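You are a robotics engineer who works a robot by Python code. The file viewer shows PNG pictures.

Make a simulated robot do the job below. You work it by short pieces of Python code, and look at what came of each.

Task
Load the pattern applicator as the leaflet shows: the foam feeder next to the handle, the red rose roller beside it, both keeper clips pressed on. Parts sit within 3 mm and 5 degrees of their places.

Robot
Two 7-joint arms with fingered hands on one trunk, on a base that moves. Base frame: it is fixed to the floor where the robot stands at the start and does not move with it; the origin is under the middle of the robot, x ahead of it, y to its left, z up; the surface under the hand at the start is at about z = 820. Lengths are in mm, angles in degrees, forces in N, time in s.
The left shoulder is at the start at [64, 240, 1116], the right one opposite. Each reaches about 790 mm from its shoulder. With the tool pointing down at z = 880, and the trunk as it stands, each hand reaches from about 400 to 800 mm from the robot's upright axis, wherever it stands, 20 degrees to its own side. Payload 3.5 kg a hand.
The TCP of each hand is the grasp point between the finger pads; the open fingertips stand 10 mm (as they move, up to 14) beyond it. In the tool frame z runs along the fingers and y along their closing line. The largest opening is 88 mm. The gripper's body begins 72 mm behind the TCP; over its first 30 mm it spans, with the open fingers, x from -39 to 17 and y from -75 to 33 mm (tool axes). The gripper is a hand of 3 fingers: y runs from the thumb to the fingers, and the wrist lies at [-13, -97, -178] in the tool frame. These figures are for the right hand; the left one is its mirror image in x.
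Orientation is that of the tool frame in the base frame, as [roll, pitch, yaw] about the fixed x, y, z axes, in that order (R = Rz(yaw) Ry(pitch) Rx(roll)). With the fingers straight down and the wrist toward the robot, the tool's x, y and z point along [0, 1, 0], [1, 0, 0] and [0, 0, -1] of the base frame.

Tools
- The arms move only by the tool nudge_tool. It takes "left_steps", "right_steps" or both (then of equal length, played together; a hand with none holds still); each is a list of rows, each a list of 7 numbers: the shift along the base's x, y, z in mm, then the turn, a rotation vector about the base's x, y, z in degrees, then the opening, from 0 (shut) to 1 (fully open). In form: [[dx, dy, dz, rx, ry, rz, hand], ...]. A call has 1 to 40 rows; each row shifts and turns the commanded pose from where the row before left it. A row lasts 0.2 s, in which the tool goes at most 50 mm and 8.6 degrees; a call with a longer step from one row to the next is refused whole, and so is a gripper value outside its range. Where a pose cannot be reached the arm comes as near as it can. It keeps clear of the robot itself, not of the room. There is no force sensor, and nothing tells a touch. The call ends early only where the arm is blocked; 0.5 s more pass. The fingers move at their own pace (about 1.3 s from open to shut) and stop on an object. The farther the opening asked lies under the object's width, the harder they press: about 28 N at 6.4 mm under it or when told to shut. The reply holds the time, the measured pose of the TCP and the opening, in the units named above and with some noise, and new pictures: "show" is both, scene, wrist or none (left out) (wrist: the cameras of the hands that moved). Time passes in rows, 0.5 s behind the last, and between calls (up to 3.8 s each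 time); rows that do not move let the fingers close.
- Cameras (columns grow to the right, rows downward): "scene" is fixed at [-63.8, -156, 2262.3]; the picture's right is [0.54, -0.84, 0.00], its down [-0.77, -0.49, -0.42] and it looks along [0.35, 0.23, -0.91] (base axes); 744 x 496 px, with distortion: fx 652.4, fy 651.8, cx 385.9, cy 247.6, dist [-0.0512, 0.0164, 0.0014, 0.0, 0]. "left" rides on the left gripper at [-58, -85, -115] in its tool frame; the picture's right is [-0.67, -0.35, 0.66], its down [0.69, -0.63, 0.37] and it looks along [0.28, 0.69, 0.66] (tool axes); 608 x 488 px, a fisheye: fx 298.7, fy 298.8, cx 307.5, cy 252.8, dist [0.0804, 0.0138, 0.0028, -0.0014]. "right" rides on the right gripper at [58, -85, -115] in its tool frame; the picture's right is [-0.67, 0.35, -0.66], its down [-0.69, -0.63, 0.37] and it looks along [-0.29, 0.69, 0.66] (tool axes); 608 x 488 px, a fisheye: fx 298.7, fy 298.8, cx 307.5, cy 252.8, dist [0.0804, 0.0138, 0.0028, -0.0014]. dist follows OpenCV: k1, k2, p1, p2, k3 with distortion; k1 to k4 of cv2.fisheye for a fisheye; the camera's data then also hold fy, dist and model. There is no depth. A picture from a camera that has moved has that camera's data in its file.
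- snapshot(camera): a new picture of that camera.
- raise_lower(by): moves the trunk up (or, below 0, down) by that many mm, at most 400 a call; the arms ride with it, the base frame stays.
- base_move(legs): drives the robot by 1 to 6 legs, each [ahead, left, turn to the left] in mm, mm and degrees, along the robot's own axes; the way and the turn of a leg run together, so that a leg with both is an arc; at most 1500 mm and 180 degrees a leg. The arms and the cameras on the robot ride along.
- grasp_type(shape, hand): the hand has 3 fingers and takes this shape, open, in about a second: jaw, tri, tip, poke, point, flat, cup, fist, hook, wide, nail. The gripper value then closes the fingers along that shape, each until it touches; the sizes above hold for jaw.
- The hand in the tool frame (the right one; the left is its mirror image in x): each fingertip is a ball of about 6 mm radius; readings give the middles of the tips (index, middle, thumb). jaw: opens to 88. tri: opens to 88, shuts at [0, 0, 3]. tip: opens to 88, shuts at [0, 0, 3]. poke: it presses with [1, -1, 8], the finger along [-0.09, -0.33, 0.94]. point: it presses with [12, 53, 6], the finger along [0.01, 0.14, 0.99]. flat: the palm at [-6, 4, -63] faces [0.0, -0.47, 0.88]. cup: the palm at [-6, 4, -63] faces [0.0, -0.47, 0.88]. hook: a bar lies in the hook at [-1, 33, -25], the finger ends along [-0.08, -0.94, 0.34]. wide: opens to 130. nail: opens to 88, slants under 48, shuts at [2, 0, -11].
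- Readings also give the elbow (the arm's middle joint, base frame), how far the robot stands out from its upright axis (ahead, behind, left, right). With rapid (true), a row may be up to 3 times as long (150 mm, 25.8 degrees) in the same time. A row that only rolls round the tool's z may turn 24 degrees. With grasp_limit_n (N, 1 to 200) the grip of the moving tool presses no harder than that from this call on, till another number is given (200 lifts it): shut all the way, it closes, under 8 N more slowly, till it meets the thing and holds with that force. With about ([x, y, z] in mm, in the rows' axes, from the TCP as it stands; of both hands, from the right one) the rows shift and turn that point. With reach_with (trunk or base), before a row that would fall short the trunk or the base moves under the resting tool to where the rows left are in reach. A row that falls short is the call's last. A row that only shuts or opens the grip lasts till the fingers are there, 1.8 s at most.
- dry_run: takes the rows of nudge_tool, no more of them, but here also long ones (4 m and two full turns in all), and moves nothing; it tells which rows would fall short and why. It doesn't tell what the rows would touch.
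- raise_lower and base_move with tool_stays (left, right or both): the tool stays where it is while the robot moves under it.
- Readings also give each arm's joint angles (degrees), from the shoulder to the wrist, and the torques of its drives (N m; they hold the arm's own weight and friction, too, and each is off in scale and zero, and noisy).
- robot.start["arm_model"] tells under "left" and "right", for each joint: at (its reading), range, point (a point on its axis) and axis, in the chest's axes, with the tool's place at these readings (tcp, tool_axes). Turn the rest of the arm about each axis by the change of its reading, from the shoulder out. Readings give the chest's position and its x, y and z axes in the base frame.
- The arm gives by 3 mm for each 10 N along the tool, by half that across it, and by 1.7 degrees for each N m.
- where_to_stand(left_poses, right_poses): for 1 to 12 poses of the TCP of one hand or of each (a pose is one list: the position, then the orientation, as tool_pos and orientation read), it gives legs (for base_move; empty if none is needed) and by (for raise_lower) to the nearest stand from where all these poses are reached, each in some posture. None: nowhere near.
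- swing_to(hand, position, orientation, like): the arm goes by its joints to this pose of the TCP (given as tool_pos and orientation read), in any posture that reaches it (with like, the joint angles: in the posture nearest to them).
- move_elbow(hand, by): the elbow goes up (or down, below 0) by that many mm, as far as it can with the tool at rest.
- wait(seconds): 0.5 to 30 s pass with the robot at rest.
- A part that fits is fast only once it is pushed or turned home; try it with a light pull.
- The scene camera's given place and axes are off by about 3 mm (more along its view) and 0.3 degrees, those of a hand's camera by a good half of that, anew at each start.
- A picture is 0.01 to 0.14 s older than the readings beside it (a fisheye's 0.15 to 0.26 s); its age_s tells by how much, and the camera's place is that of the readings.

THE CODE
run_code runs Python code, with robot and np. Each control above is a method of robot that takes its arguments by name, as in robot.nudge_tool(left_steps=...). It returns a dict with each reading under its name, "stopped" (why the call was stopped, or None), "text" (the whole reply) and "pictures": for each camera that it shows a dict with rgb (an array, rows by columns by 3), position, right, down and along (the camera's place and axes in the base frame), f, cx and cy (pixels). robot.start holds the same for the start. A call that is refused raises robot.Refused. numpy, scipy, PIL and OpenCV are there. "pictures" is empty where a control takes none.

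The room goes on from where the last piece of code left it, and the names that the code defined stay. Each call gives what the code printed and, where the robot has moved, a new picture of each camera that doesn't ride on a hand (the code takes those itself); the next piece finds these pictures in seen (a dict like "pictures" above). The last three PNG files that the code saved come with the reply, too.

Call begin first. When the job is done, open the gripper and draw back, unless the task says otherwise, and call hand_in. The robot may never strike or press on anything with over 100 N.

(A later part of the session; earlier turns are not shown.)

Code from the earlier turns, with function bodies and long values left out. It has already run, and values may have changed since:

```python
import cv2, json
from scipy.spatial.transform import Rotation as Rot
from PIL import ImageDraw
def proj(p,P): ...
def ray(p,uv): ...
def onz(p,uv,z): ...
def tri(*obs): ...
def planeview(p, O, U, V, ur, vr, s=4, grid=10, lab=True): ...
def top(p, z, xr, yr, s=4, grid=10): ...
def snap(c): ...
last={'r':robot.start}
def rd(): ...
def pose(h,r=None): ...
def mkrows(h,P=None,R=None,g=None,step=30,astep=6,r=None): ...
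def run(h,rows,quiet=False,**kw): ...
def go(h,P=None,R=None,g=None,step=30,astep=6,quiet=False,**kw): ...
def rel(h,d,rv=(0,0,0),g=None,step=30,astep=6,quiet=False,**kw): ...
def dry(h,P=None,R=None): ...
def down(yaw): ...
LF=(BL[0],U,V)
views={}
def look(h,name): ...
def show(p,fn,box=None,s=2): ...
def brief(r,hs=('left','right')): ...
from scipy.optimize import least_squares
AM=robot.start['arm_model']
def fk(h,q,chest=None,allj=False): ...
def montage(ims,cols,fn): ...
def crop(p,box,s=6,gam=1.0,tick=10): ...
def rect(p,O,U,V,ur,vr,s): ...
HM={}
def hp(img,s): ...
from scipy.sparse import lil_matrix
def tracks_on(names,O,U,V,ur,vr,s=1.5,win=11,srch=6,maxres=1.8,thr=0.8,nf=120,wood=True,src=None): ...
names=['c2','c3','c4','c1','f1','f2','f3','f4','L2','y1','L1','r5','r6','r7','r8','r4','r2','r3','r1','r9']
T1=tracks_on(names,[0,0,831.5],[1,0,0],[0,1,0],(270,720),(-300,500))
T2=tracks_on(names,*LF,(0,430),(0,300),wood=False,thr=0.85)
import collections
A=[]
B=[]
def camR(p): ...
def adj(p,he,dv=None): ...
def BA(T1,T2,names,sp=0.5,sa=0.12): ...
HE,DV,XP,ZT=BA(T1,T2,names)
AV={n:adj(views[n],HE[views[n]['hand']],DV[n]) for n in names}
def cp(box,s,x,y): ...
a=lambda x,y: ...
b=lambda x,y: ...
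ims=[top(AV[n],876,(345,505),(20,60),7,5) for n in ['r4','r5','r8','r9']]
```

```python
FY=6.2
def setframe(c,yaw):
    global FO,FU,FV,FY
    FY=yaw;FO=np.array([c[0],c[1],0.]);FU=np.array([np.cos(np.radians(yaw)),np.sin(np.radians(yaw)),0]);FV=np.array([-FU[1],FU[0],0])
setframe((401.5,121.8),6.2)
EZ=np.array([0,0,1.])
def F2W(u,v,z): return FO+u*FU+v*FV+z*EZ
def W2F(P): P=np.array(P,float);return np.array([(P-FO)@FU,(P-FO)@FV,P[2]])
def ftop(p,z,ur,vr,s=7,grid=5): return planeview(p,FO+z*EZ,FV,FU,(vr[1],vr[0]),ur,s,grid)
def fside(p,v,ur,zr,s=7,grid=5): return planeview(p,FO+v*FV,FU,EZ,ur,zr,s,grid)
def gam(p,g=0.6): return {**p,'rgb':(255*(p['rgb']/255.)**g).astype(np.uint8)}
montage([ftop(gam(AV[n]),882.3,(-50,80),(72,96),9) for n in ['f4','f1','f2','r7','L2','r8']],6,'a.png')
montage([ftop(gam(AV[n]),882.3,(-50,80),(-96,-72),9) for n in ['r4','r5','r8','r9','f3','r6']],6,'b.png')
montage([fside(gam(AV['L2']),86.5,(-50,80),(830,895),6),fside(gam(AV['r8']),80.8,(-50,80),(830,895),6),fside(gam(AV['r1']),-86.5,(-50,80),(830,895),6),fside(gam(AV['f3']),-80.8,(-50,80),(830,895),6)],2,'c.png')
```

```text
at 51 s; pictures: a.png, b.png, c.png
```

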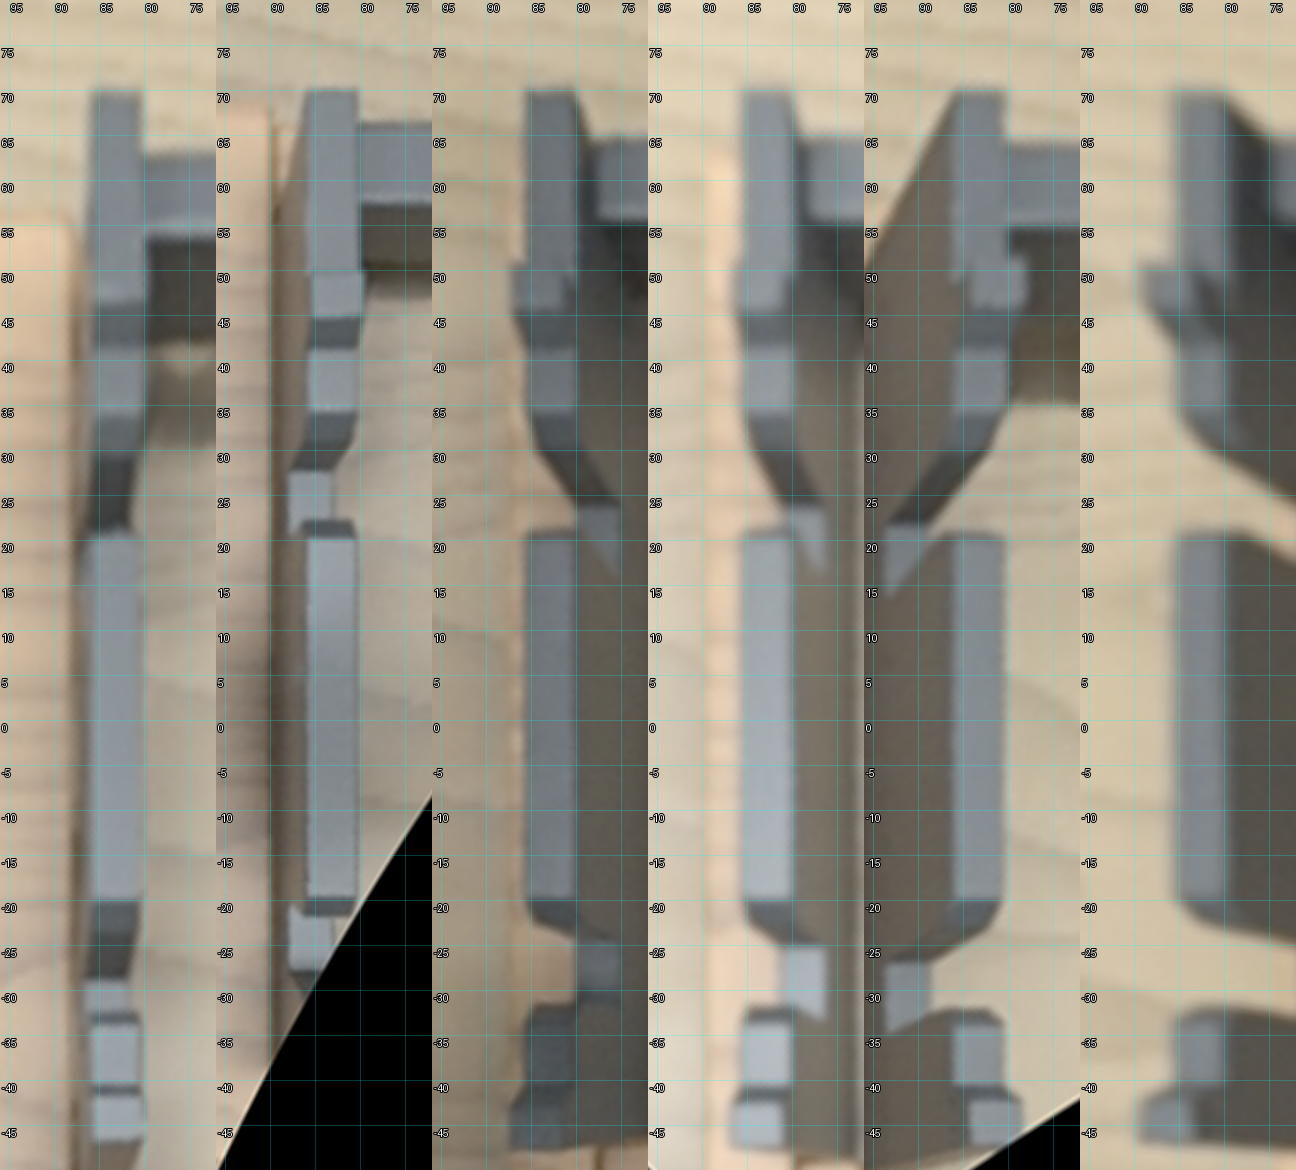

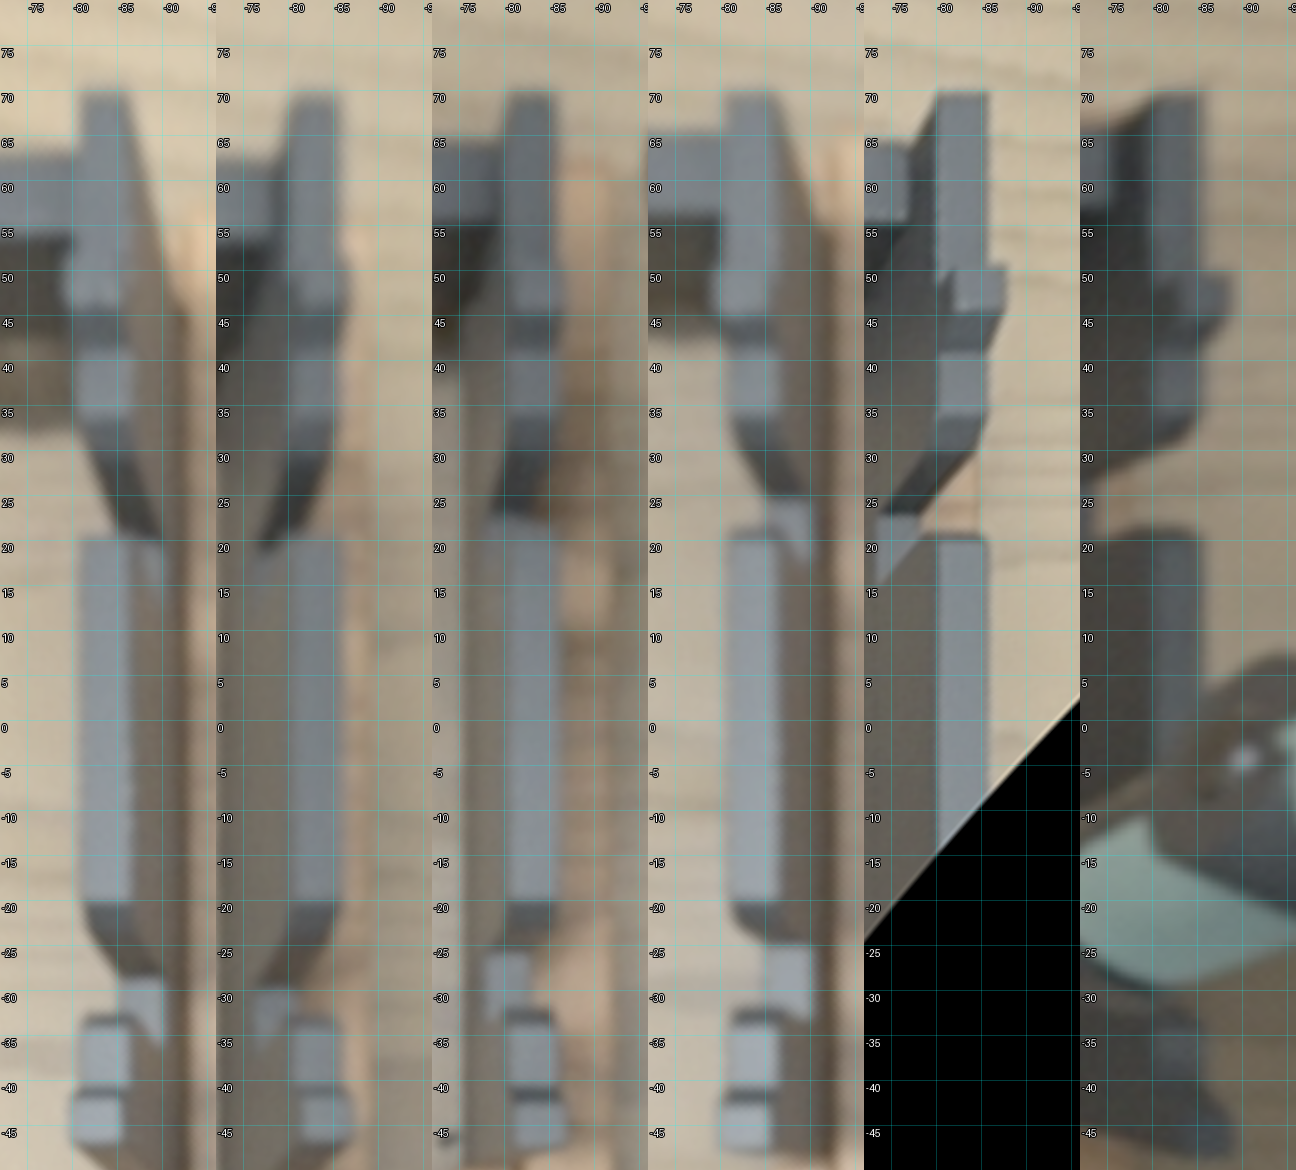

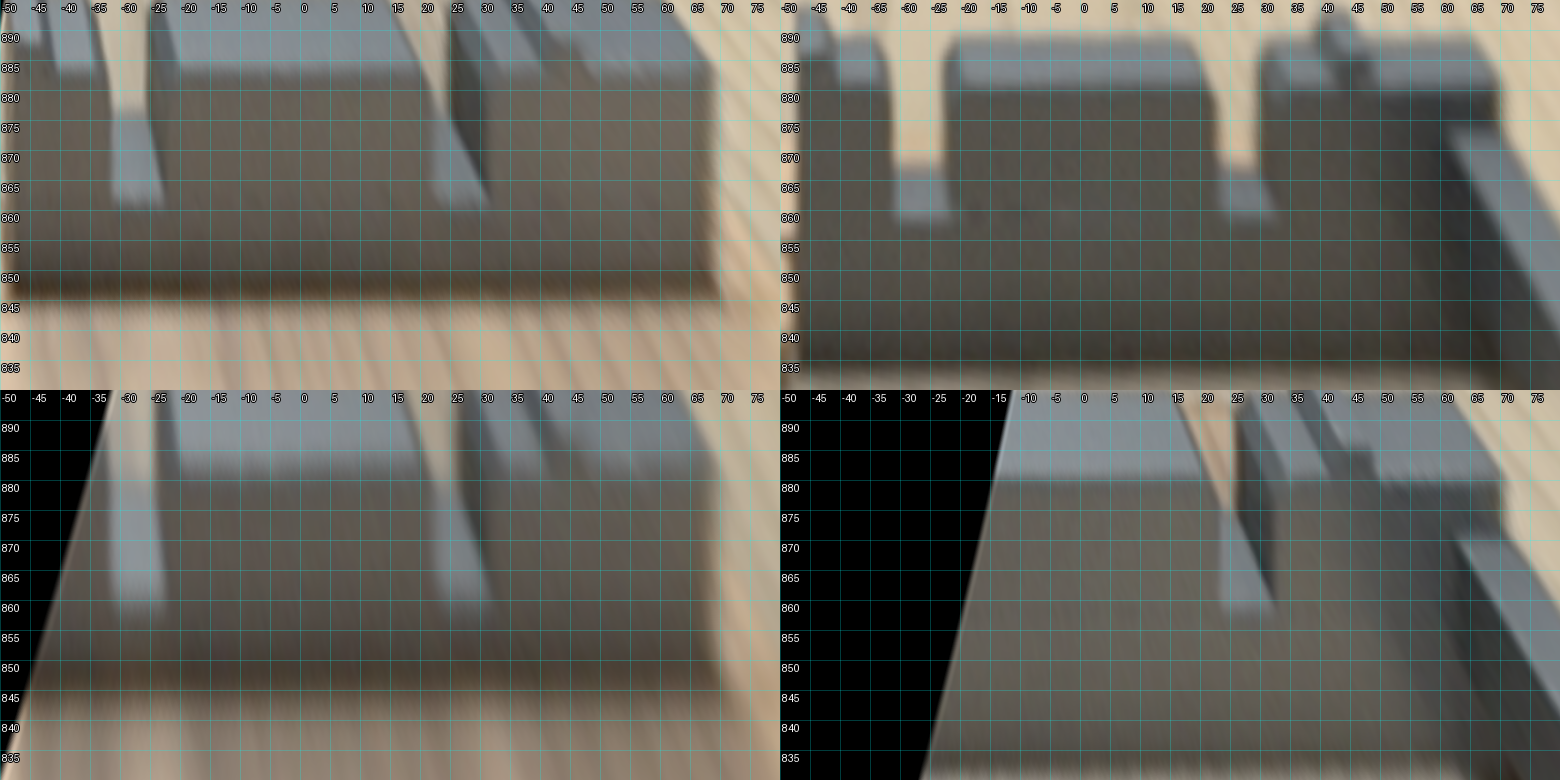

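```python
h=lambda n,x,y,s=2:(AV[n],(x/s-.5,y/s-.5))
print('feeder R pin',*tri(h('f1',916,924),h('f2',713,871),h('f3',595,895),h('L2',972,672),h('f4',799,714)))
print('red L pin',*tri(h('r1',356,608),h('r4',336,1020-634,1.3),h('r7',1256-790,543,1.3),h('r9',1068-790,1063-634,1.3)))
montage([top(AV[n],857,(310,400),(260,480),4,10) for n in ['L2','y1','f4','f2']],2,'a.png')
montage([top(AV[n],860,(430,530),(-260,-50),4,10) for n in ['r1','r2','r3','r9']],2,'b.png')
```

```text
feeder R pin [363.5 280.1 857.5] [0.4 0.8 0.3 0.7 0.5]
red L pin [472.6 -64.6 861.2] [0.3 0.5 1.  1.1]
at 51 s; pictures: a.png, b.png
```

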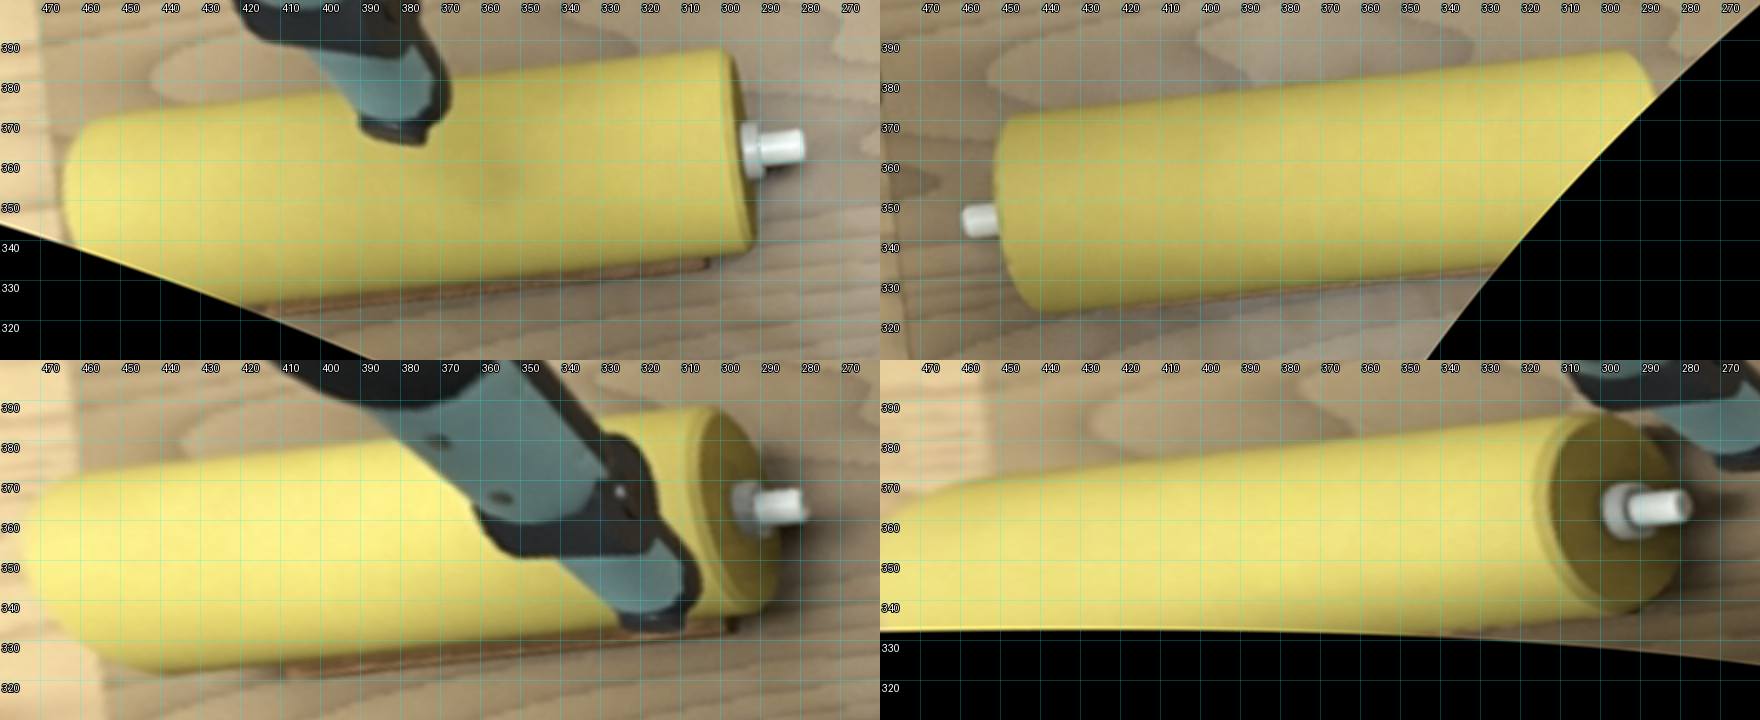

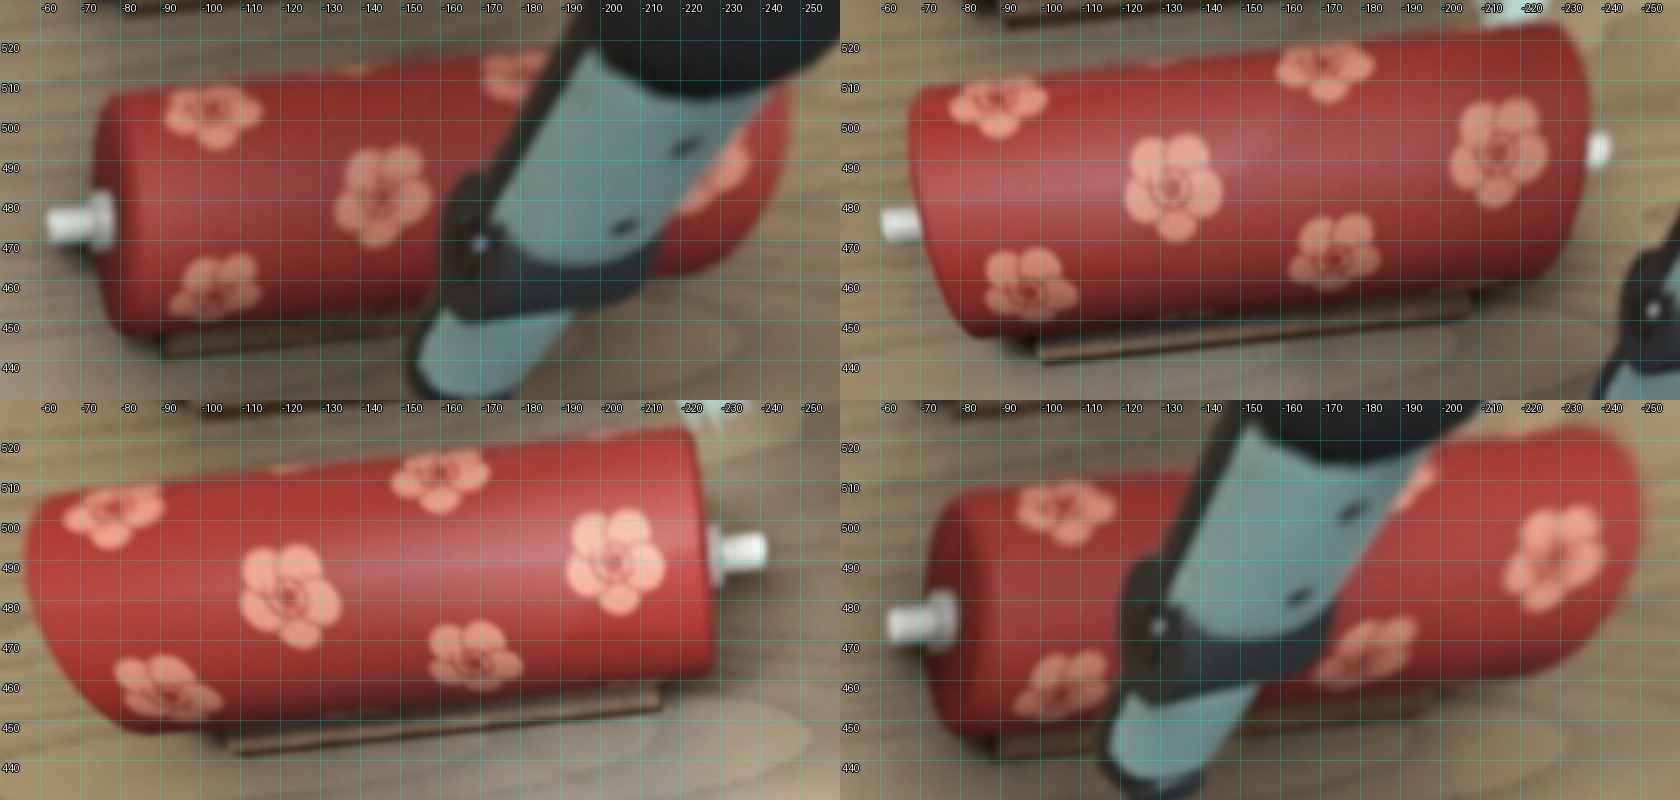

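```python
def tilt(yaw,t): # hand leaned back toward the robot by t
    v=np.array([-np.sin(np.radians(yaw)),np.cos(np.radians(yaw)),0])
    return Rot.from_rotvec(-t*v,degrees=True)*down(yaw)
print(tilt(6,30).as_matrix().round(2))
def P6(P,R): return [*map(float,P),*map(float,R.as_euler('xyz',degrees=True))]
LP=[P6([354,369,859],down(6)),P6(F2W(27,0,864),tilt(6,28)),P6(F2W(27,0,940),tilt(6,28))]
print(robot.where_to_stand(left_poses=LP)['text'])
RP=[P6([483,-151,862],down(6)),P6(F2W(-27,0,864),tilt(6,36)),P6(F2W(-27,0,940),tilt(6,36))]
print(robot.where_to_stand(right_poses=RP)['text'])
CP=[P6([575,345,855],down(-20)),P6([610,450,855],down(14)),P6(F2W(0,83,900),down(-84)),P6(F2W(0,-83,900),down(-84))]
print(robot.where_to_stand(left_poses=CP)['text'])
def ik(h,P,R,q0,base=(0,0,0),wm=1.0):
    rg=np.array(AM[h]['range']);ch=(np.array([23.2,0.8,1123.1])+np.array(base),np.array(rd()['chest axes']).T)
    mid=rg.mean(1);hw=(rg[:,1]-rg[:,0])/2
    def f(q):
        p,r=fk(h,q,ch)
        return np.concatenate([p-P,3*(r*R.inv()).as_rotvec(degrees=True),wm*((q-mid)/hw)**5])
    s=least_squares(f,np.clip(q0,rg[:,0]+1,rg[:,1]-1),bounds=(rg[:,0],rg[:,1]),max_nfev=60)
    return s.x.round(0),round(float(np.linalg.norm(s.fun[:6])),1),fk(h,s.x,ch,True)[3].round()
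for base in [(0,0,0),(-120,0,0),(-120,0,80)]:
  print(base)
  for nm,ps,hh,q0s in [('L',LP+CP,'left',[rd()['left_joint angles'],[128,55,-104,129,130,-76,99]]),('R',RP,'right',[rd()['right_joint angles']])]:
    for q0 in q0s:
      print(nm,q0)
      for p6 in ps: print('   ',np.round(p6),*ik(hh,np.array(p6[:3]),Rot.from_euler('xyz',p6[3:],degrees=True),q0,base))
```

```text
[[-0.1   0.86  0.5 ]
 [ 0.99  0.09  0.05]
 [ 0.    0.5  -0.87]]
legs: []
by: 100.0
legs: []
by: 0.0
legs: []
by: -100.0
(0, 0, 0)
L [-47.2, 93.1, 53.2, 124.2, 90.2, -61.1, 55.5]
    [ 354.  369.  859. -180.    0.   96.] [-33.  99.  15. 139.  51. -55.  91.] 0.0 [  62.  537. 1168.]
    [428. 125. 864. 152.   0.  96.] [-66. 147.  53. 140.  30. -75. 153.] 73.9 [ 262.  422. 1226.]
    [428. 125. 940. 152.   0.  96.] [-66. 147.  66. 143.  47. -91. 151.] 41.3 [ 263.  418. 1232.]
    [ 575.  345.  855. -180.    0.   70.] [ 54.  75. -51.  92.  89. -51.  25.] 0.0 [ 226.  497. 1083.]
    [610. 450. 855. 180.   0. 104.] [ 53.  72. -46.  79.  76. -61.  56.] 0.0 [ 233.  491. 1070.]
    [393. 204. 900. 180.   0.   6.] [-60. 136.  51. 116. 156. -35. -61.] 0.0 [ 217.  458. 1241.]
    [410.  39. 900. 180.   0.   6.] [ 63.  49. -50. 118. 102. -78.  12.] 0.0 [ 312.  401. 1025.]
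L [128, 55, -104, 129, 130, -76, 99]
    [ 354.  369.  859. -180.    0.   96.] [  6. 116. -32. 141.  37. -45. 109.] 0.1 [ 103.  516. 1232.]
    [428. 125. 864. 152.   0.  96.] [  51.   47.  -72.  139.   34. -131.  138.] 0.1 [271. 407. 964.]
    [428. 125. 940. 152.   0.  96.] [  17.    1.  -28.  144.    4. -112.   58.] 0.0 [123. 223. 821.]
    [ 575.  345.  855. -180.    0.   70.] [ 69.  80. -74.  93.  92. -40.  25.] 0.0 [ 238.  494. 1127.]
    [610. 450. 855. 180.   0. 104.] [ 77.  79. -86.  80.  81. -44.  61.] 0.0 [ 251.  485. 1140.]
    [393. 204. 900. 180.   0.   6.] [ 54.  83. -50. 124. 124. -61. -23.] 0.0 [ 203.  512. 1115.]
    [410.  39. 900. 180.   0.   6.] [ 83.  58. -76. 119. 103. -53.   7.] 0.0 [ 329.  409. 1120.]
R [128.2, 55.4, -103.7, 128.6, -132.2, 76.5, -99.2]
    [ 483. -151.  862. -180.    0.   96.] [ 103.   62. -110.  124. -158.   66.  -97.] 0.0 [ 324. -407. 1195.]
    [375. 119. 864. 144.   0.  96.] [ 141.  -19. -121.  108. -157.  104.  -45.] 0.0 [ 247.    9. 1222.]
    [375. 119. 940. 144.   0.  96.] [ 152.   -9. -115.  116. -151.   99.  -47.] 0.0 [ 232.  -14. 1293.]
(-120, 0, 0)
L [-47.2, 93.1, 53.2, 124.2, 90.2, -61.1, 55.5]
    [ 354.  369.  859. -180.    0.   96.] [-52. 136.  28. 114.  47. -30. 108.] 0.0 [  87.  461. 1251.]
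    [428. 125. 864. 152.   0.  96.] [-66. 147.  56. 121.  25. -54. 141.] 95.1 [ 143.  421. 1227.]
    [428. 125. 940. 152.   0.  96.] [-66. 147.  66. 122.  38. -64. 135.] 59.2 [ 143.  418. 1232.]
    [ 575.  345.  855. -180.    0.   70.] [-66. 147.  44.  80. 124.  -6.   0.] 97.8 [ 141.  425. 1223.]
    [610. 450. 855. 180.   0. 104.] [-66. 147.  39.  73.  74. -13.  78.] 117.8 [ 140.  427. 1222.]
    [393. 204. 900. 180.   0.   6.] [-66. 147.  58.  93. 164. -42. -65.] 23.4 [ 143.  421. 1228.]
    [410.  39. 900. 180.   0.   6.] [-66. 147.  66. 109. 142. -17. -49.] 107.0 [ 143.  418. 1232.]
L [128, 55, -104, 129, 130, -76, 99]
    [ 354.  369.  859. -180.    0.   96.] [ 59.  95. -70. 121.  61. -53.  85.] 0.0 [  46.  524. 1159.]
    [428. 125. 864. 152.   0.  96.] [  71.   50.  -81.  117.   34. -103.  133.] 0.1 [ 206.  393. 1046.]
    [428. 125. 940. 152.   0.  96.] [  97.   55.  -97.  124.   51. -102.  145.] 0.0 [ 225.  380. 1167.]
    [ 575.  345.  855. -180.    0.   70.] [ 78.  56. -74.  49. 115. -48.  -3.] 0.0 [ 208.  407. 1093.]
    [610. 450. 855. 180.   0. 104.] [ 83.  42. -88.  11. 122. -47.  11.] 4.4 [ 242.  338. 1080.]
    [393. 204. 900. 180.   0.   6.] [ 68.  68. -57.  94. 133. -73. -32.] 0.0 [ 157.  463. 1094.]
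    [410.  39. 900. 180.   0.   6.] [ 86.  48. -75.  87. 123. -60. -18.] 0.0 [ 236.  361. 1112.]
R [128.2, 55.4, -103.7, 128.6, -132.2, 76.5, -99.2]
    [ 483. -151.  862. -180.    0.   96.] [ 103.   53. -109.   95. -136.   49. -112.] 0.0 [ 231. -366. 1185.]
    [375. 119. 864. 144.   0.  96.] [ 134.  -12. -134.   94. -159.   84.  -44.] 0.0 [ 170.  -25. 1214.]
    [375. 119. 940. 144.   0.  96.] [ 145.   -5. -129.  102. -153.   80.  -47.] 0.0 [ 153.  -42. 1281.]
(-120, 0, 80)
L [-47.2, 93.1, 53.2, 124.2, 90.2, -61.1, 55.5]
    [ 354.  369.  859. -180.    0.   96.] [-66. 147.  27. 107.  15. -29. 144.] 6.3 [ 137.  432. 1299.]
    [428. 125. 864. 152.   0.  96.] [ 26.  20. -34. 106.  -5. -77.  79.] 0.0 [ 55. 316. 925.]
    [428. 125. 940. 152.   0.  96.] [-66. 147.  55. 121.  25. -53. 142.] 97.3 [ 143.  421. 1307.]
    [ 575.  345.  855. -180.    0.   70.] [ 64.  40. -35.  35.  90. -56. -13.] 0.0 [ 208.  364. 1090.]
    [610. 450. 855. 180.   0. 104.] [-66. 147.  34.  79.  40. -12. 114.] 163.7 [ 139.  429. 1300.]
    [393. 204. 900. 180.   0.   6.] [ 46.  50. -30.  88. 116. -90. -28.] 0.0 [ 138.  429. 1054.]
    [410.  39. 900. 180.   0.   6.] [ 57.  28. -37.  81.  99. -88. -15.] 0.0 [ 194.  318. 1034.]
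L [128, 55, -104, 129, 130, -76, 99]
    [ 354.  369.  859. -180.    0.   96.] [ 58.  87. -81. 114.  43. -47.  95.] 0.0 [  72.  517. 1202.]
    [428. 125. 864. 152.   0.  96.] [ 50.  41. -67. 107.  13. -92. 118.] 0.0 [ 154.  382. 1025.]
    [428. 125. 940. 152.   0.  96.] [  66.   49.  -76.  117.   32. -103.  129.] 0.1 [ 197.  395. 1106.]
    [ 575.  345.  855. -180.    0.   70.] [ 69.  44. -59.  35. 108. -47. -15.] 0.0 [ 213.  373. 1112.]
    [610. 450. 855. 180.   0. 104.] [ 76.  38. -93.  11. 123. -34.   9.] 18.7 [ 232.  334. 1117.]
    [393. 204. 900. 180.   0.   6.] [ 63.  64. -63.  89. 128. -64. -41.] 0.0 [ 160.  454. 1143.]
    [410.  39. 900. 180.   0.   6.] [ 75.  42. -70.  82. 114. -59. -23.] 0.0 [ 228.  351. 1128.]
R [128.2, 55.4, -103.7, 128.6, -132.2, 76.5, -99.2]
    [ 483. -151.  862. -180.    0.   96.] [  94.   47. -110.   88. -145.   45. -104.] 0.0 [ 242. -352. 1211.]
    [375. 119. 864. 144.   0.  96.] [ 118.  -18. -141.   83. -164.   87.  -45.] 0.0 [ 180.  -24. 1216.]
    [375. 119. 940. 144.   0.  96.] [ 133.  -13. -134.   94. -159.   85.  -44.] 0.0 [ 171.  -25. 1291.]
at 51 s; pictures: scene
```

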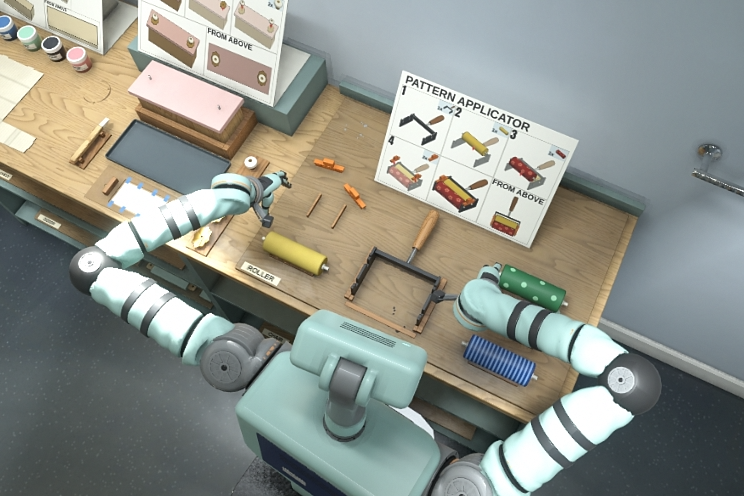

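```python
# leaflet plane from adjusted points
XL=XP[len(T1):];c=np.median(XL,0);k=np.ones(len(XL),bool)
for it in range(4):
    c=XL[k].mean(0);n_=np.linalg.svd(XL[k]-c)[2][2];dd=(XL-c)@n_;k=np.abs(dd)<max(0.6,2.5*np.median(np.abs(dd)))
print('leaflet inliers',k.sum(),np.std(dd[k]))
U2=np.cross(n_,EZ);U2/=np.linalg.norm(U2);U2*=np.sign(U2@LF[1]);V2=np.cross(n_,U2);V2*=np.sign(V2[2])
LF2=(LF[0]-n_*((LF[0]-c)@n_),U2,V2)
PL={'t':(np.array([0,0,ZT]),np.array([1.,0,0]),np.array([0,1.,0]),(270,720),(-300,500)),'l':(*LF2,(0,430),(0,300))}
SS=1.5;WW=16
def woodmask(img):
    f=cv2.GaussianBlur(img,(0,0),1).astype(float)+1
    rg=f[...,0]/f[...,1];gb=f[...,1]/f[...,2]
    isw=(rg>1.03)&(rg<1.25)&(gb>1.03)&(gb<1.55)&(f.mean(2)>45)
    return cv2.morphologyEx(isw.astype(np.uint8),cv2.MORPH_CLOSE,np.ones((9,9),np.uint8))>0
MAP=[]
RC={}
for key,TT,XX in [('t',T1,XP[:len(T1)]),('l',T2,XL)]:
    O,U,V,ur,vr=PL[key]
    for n in names:
        img,ok,res=rect(AV[n],O,U,V,ur,vr,SS);RC[n]=(hp(img,SS),res)
    for (P0,ob),X in zip(TT,XX):
        if len(ob)<3: continue
        if abs((X-O)@np.cross(U,V))>0.5: continue
        x=int(round(((X-O)@U-ur[0])*SS));y=int(round(((X-O)@V-vr[0])*SS))
        if x<WW or y<WW or x>=img.shape[1]-WW or y>=img.shape[0]-WW: continue
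        ob2=sorted(ob,key=lambda o:RC[o[0]][1][y,x])[:3]
        tp=np.mean([RC[o[0]][0][y-WW:y+WW+1,x-WW:x+WW+1] for o in ob2],0).astype(np.float32)
        MAP.append((key,x,y,tp))
print(len(MAP))
def localize(p,srch=8,verbose=True,init=None):
    q=adj(p,HE[p['hand']]);dv=np.zeros(6) if init is None else np.array(init,float)
    for it,sr in enumerate([int(srch*SS),4]):
        qq=adj(p,HE[p['hand']],dv);X=[];UV=[]
        for key in PL:
            O,U,V,ur,vr=PL[key];img,ok,res=rect(qq,O,U,V,ur,vr,SS);ok&=res<2.0
            if key=='t': ok&=woodmask(img)
            H=hp(img,SS)
            for k_,x,y,tp in MAP:
                if k_!=key or x<WW+sr or y<WW+sr or x>=H.shape[1]-WW-sr or y>=H.shape[0]-WW-sr: continue
                if not ok[y-WW:y+WW+1,x-WW:x+WW+1].all(): continue
                c=cv2.matchTemplate(H[y-WW-sr:y+WW+sr+1,x-WW-sr:x+WW+sr+1],tp,cv2.TM_CCOEFF_NORMED)
                j,i=np.unravel_index(c.argmax(),c.shape)
                if c[j,i]<0.75 or min(i,j)==0 or max(i,j)==2*sr: continue
                g=np.array([(c[j,i+1]-c[j,i-1])/2,(c[j+1,i]-c[j-1,i])/2]);hxy=(c[j+1,i+1]+c[j-1,i-1]-c[j+1,i-1]-c[j-1,i+1])/4
                Hs=np.array([[c[j,i+1]+c[j,i-1]-2*c[j,i],hxy],[hxy,c[j+1,i]+c[j-1,i]-2*c[j,i]]])
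                if np.linalg.eigvalsh(Hs).max()>-0.008: continue
                d=-np.linalg.solve(Hs,g)
                if np.abs(d).max()>1: continue
                P0=O+(ur[0]+x/SS)*U+(vr[0]+y/SS)*V
                X.append(P0);UV.append(proj(qq,P0+(i-sr+d[0])/SS*U+(j-sr+d[1])/SS*V)[0])
        if len(X)<6:
            print('localize: too few',len(X));break
        X=np.array(X);UV=np.array(UV)
        f=lambda d:np.concatenate([((proj(adj(p,HE[p['hand']],d),X)-UV)/0.2).ravel(),d/np.array([5,5,5,.5,.5,.5])])
        s=least_squares(f,dv,loss='soft_l1');s=least_squares(f,s.x,loss='cauchy',f_scale=1.5);dv=s.x;med=np.median(np.abs(s.fun))*0.2
    else:
        pass
    qq=adj(p,HE[p['hand']],dv);qq['dv']=dv
    Rd=Rot.from_rotvec(dv[3:],degrees=True)
    qq['tcp_read']=p['tcp'];qq['R_read']=p['R']
    qq['tcp']=qq['position']+Rd.apply(p['tcp']-q['position']);qq['R']=Rd*p['R']
    if verbose and len(X)>=6: print('loc',p['hand'],'n',len(X),'med %.2f'%med,'tcp true-read',(qq['tcp']-p['tcp']).round(2),'rot',dv[3:].round(2))
    return qq
def see(h,name,srch=8,w=0.8):
    r=robot.wait(seconds=w); last['r']={**last['r'],**r}
    p=dict(robot.snapshot(camera=h)['pictures'][h]);p['tcp'],p['R']=pose(h);p['hand']=h
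    views[name]=p;AV[name]=localize(p,srch);return AV[name]
def upd(r): last['r']={**last['r'],**r};return r
see('left','t1');see('right','t2')
rel('left',[40,0,80],quiet=True)
r=upd(robot.base_move(legs=[[-120,0,0]]));brief(r);print(r['robot x, y, heading'],r['chest position'])
see('left','t3',15);see('right','t4',15)
```

```text
leaflet inliers 203 0.19087466617894527
442
loc left n 148 med 0.05 tcp true-read [ 0.22 -1.41  0.15] rot [-0.04  0.04  0.03]
loc right n 264 med 0.07 tcp true-read [ 0.11 -0.18  1.16] rot [0.04 0.   0.07]
left [316.4, 441.8, 1044.1] [179.5, 0.0, 95.3] gap 87.8 q [-42.0, 100.8, 61.2, 114.0, 106.4, -72.2, 53.4] elb [-53.1, 532.6, 1197.4]
right [322.8, -59.2, 1000.8] [179.7, -0.1, 95.5] gap 87.5 q [128.3, 55.4, -103.6, 128.6, -132.1, 76.5, -99.2] elb [195.6, -341.6, 1301.7]
[-122.3, 1.4, 0.2] [-100.1, 1.6, 1121.0]
loc left n 172 med 0.06 tcp true-read [-1.06 -0.05  0.26] rot [-0.04 -0.03  0.  ]
loc right n 210 med 0.09 tcp true-read [ 0.24 -1.61  0.42] rot [ 0.01  0.04 -0.  ]
at 57 s; pictures: scene
```

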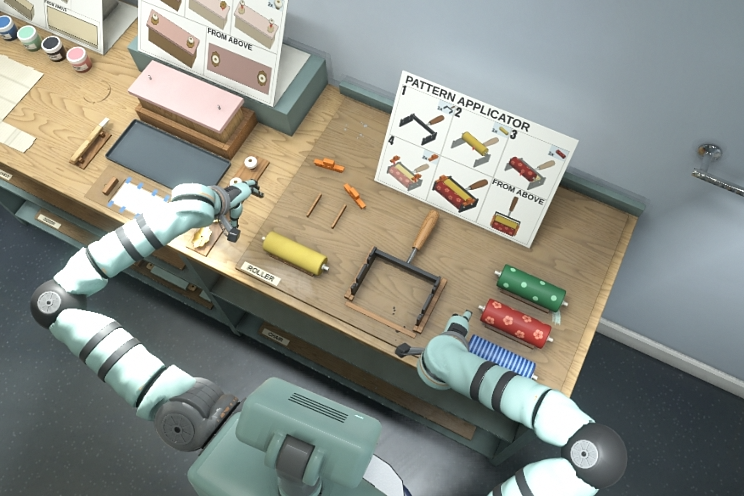

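```python
print(ik('left',np.array([354,369,1040]),down(6),[59,95,-70,121,61,-53,85],(-122,0,0)))
go('right',[400,-130,1020],down(6))
r=upd(robot.swing_to(hand='left',position=[354,369,1040],orientation=[180,0,96],like=[85,90,-75,125,85,-70,90]));brief(r)
```

```text
(array([ 51., 103., -29., 120., 102., -79.,  71.]), 0.0, array([  14.,  524., 1197.]))
right joints allow a turn about the tool's z of: [310.0, -30.0]
right [401.4, -128.5, 1018.1] [179.9, -0.2, 96.0] gap 87.5 q [125.3, 65.9, -105.8, 117.2, -124.0, 66.7, -119.0] elb [170.8, -397.2, 1282.3]
left [355.1, 371.6, 1040.1] [179.9, 0.0, 95.9] gap 87.8 q [80.7, 106.7, -61.5, 122.2, 101.4, -73.1, 70.5] elb [7.4, 520.3, 1221.8]
right [401.3, -128.0, 1018.3] [179.9, -0.2, 96.0] gap 87.5 q [125.3, 65.8, -105.9, 117.3, -124.1, 66.7, -118.8] elb [172.7, -393.4, 1282.1]
at 62 s; pictures: scene
```

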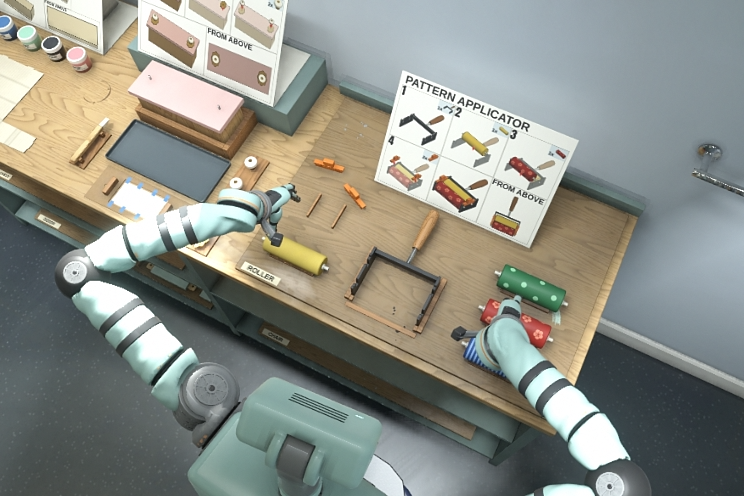

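```python
from scipy.ndimage import map_coordinates,gaussian_filter1d
def axvec(yaw,pit): # roller axis, pointing left; pit>0: left end up
    y=np.radians(yaw);t=np.radians(pit);return np.array([-np.sin(y)*np.cos(t),np.cos(y)*np.cos(t),np.sin(t)])
def cyl_contour(p,C,a,r,s0,s1,ends=(1,1),nl=24,na=12,ch=0):
    d=p['position']-C;s=d@a;dp=d-s*a;D=np.linalg.norm(dp);e1=dp/D;e2=np.cross(a,e1);al=np.arccos(r/D)
    P=[];T=[];I=[]
    for sg in (1,-1):
        n=np.cos(al)*e1+sg*np.sin(al)*e2
        for t in np.linspace(s0+1+ch,s1-1-ch,nl): P.append(C+t*a+r*n);T.append(a);I.append(C+t*a)
    for e,sgn,on in ((s0,-1,ends[0]),(s1,1,ends[1])):
        if not on: continue
        vis=(s-e)*sgn>0
        an=np.linspace(al+.45,2*np.pi-al-.45,na) if vis else np.linspace(-al+.45,al-.45,na)
        for t in an:
            n=np.cos(t)*e1+np.sin(t)*e2
            cands=[C+e*a+(r-ch)*n,C+(e-sgn*ch)*a+r*n]
            ang=[sgn*((c-p['position'])@a)/np.linalg.norm(np.cross(c-p['position'],a)) for c in cands]
            P.append(cands[int(np.argmax(ang))]);T.append(np.cross(a,n));I.append(C+e*a-sgn*a*30+r*n)
    return np.array(P),np.array(T),np.array(I)
def score(p,kind):
    key='sc_'+kind
    if key not in p:
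        f=p['rgb'].astype(float)+3;R,G,B=f[...,0],f[...,1],f[...,2]
        p[key]={'yellow':lambda:(np.minimum(R,G)-B)/(G+40),'red':lambda:(R-G)/(R+60),'white':lambda:(B-0.5*np.abs(R-B))/255,'orange':lambda:(R-0.5*G-0.7*B)/(R+80),'dark':lambda:-(R-0.5*B)/255}[kind]()
    return p[key]
def edges(p,P,T,I,kind,w=5,thr=0.02,mask=None):
    uv=proj(p,P);t=proj(p,P+0.2*T)-uv;t/=np.linalg.norm(t,axis=1)[:,None];n=np.stack([t[:,1],-t[:,0]],1)
    n*=np.sign(((uv-proj(p,P+0.02*(I-P)))*n).sum(1))[:,None]
    o=np.arange(-w,w+.01,0.25);Q=uv[:,None]+o[None,:,None]*n[:,None]
    S=sum(map_coordinates(score(p,kind),[Q[...,1]+k*t[:,1:2],Q[...,0]+k*t[:,0:1]],order=1,mode='nearest') for k in (-1,0,1))/3
    g=-gaussian_filter1d(S,3,axis=1,order=1,mode='nearest')*4
    j=g[:,1:-1].argmax(1)+1;ii=np.arange(len(P));a,b,c=g[ii,j-1],g[ii,j],g[ii,j+1]
    off=o[j]+0.25*np.clip(0.5*(a-c)/np.minimum(a-2*b+c,-1e-9),-1,1)
    M=HM[p['hand']] if mask is None else mask
    ok=(b>thr)&(j>1)&(j<len(o)-2)&(map_coordinates(M,[uv[:,1],uv[:,0]],order=0,cval=0)>0)
    return uv+off[:,None]*n,n,ok
def efit(model,x0,vs,sig,ws=(8,5,3,2.5),draw=None,masks=None,s=3,thr=0.02):
    x=np.array(x0,float);x0=x.copy();sig=np.array(sig,float)
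    for w in ws:
        E=[[edges(p,P,T,I,kind,w if kind!='white' else min(w,4),thr,None if masks is None else masks[k]) for (P,T,I,kind) in model(x,p)] for k,p in enumerate(vs)]
        def f(x):
            o=[]
            for p,Ep in zip(vs,E):
                for (P,T,I,kind),(e,n,ok) in zip(model(x,p),Ep): o.append((((proj(p,P)-e)*n).sum(1)/0.4)[ok])
            return np.concatenate(o+[(x-x0)/sig])
        so=least_squares(f,x,loss='soft_l1' if w>3 else 'cauchy',f_scale=1.5);x=so.x
    sd=np.sqrt(np.diag(np.linalg.inv(so.jac.T@so.jac)))
    print('fit',x.round(2),'sd',sd.round(2),'n',len(so.fun)-len(x),'med px %.2f'%(np.median(np.abs(so.fun))*0.4))
    if draw:
        ims=[]
        for p,Ep in zip(vs,E):
            al=np.concatenate([proj(p,m[0]) for m in model(x,p)]);ok=np.concatenate([e[2] for e in Ep])
            b=(int(max(0,al[:,0].min()-15)),int(max(0,al[:,1].min()-15)),int(min(608,al[:,0].max()+15)),int(min(488,al[:,1].max()+15)))
            sc=min(8,700/max(b[2]-b[0],b[3]-b[1]));im=show(p,None,b,sc);d=ImageDraw.Draw(im)
            for (u,v),k in zip(al,ok):
                u=(u-b[0]+.5)*sc;v=(v-b[1]+.5)*sc;d.ellipse([u-1.3,v-1.3,u+1.3,v+1.3],fill=(0,0,255) if k else (255,0,255))
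            ims.append(im)
        montage(ims,min(len(ims),2 if len(ims)<5 else 3),draw)
    return x
def pin_vis(p,C,a,r,P,hl=75):
    # drop points hidden by the body
    O=p['position'];ok=np.ones(len(P),bool)
    for t in np.linspace(0.003,0.45,60):
        X=P+t*(O-P)-C;s=X@a;ok&=~((np.abs(s)<hl+1)&(np.linalg.norm(X-s[:,None]*a,axis=1)<r+1))
    return ok
def roller_model(kind,ch,vis0):
    cache={}
    def m(x,p):
        C=x[:3];a=axvec(x[3],x[4]);r=x[5];out=[(*cyl_contour(p,C,a,r,-x[6],x[6],ch=ch),kind)]
        for sg in (1,-1):
            P,T,I=cyl_contour(p,C,a,4,*( (82,x[7]) if sg>0 else (-x[7],-82)),ends=(sg<0,sg>0),nl=5,na=6)
            if (id(p),sg) not in cache: cache[id(p),sg]=pin_vis(p,C,a,r,P)
            k=cache[id(p),sg]
            if k.any(): out.append((P[k],T[k],I[k],'white'))
        return out
    return m
see('left','y2')
XY=efit(roller_model('yellow',2,None),[354.1,368.8,857,6.1,0,25,75,90],[AV[n] for n in ['L2','y1','f4','f2','f3','y2']],[5,5,5,3,3,2,2,2],draw='a.png')
see('right','r10')
XR=efit(roller_model('red',1,None),[482.7,-151.3,861,6.1,0,29,75,90],[AV[n] for n in ['r1','r2','r3','r9','r7','r10']],[5,5,5,3,3,2,2,2],draw='b.png')
```

```text
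loc left n 247 med 0.05 tcp true-read [-0.32  1.36 -0.54] rot [0.08 0.16 0.05]
fit [3.5410e+02 3.6870e+02 8.5736e+02 6.1200e+00 1.0000e-02 2.5240e+01
 7.5200e+01 8.9540e+01] sd [0.03 0.07 0.13 0.03 0.11 0.03 0.07 0.12] n 404 med px 0.22
loc right n 208 med 0.08 tcp true-read [-0.74 -1.01 -0.03] rot [0.01 0.11 0.03]
fit [ 4.8282e+02 -1.5166e+02  8.6028e+02  6.3600e+00  5.2000e-01  2.7960e+01
  7.4240e+01  8.9670e+01] sd [0.07 0.06 0.13 0.06 0.11 0.04 0.06 0.09] n 455 med px 0.29
at 64 s; pictures: scene
```

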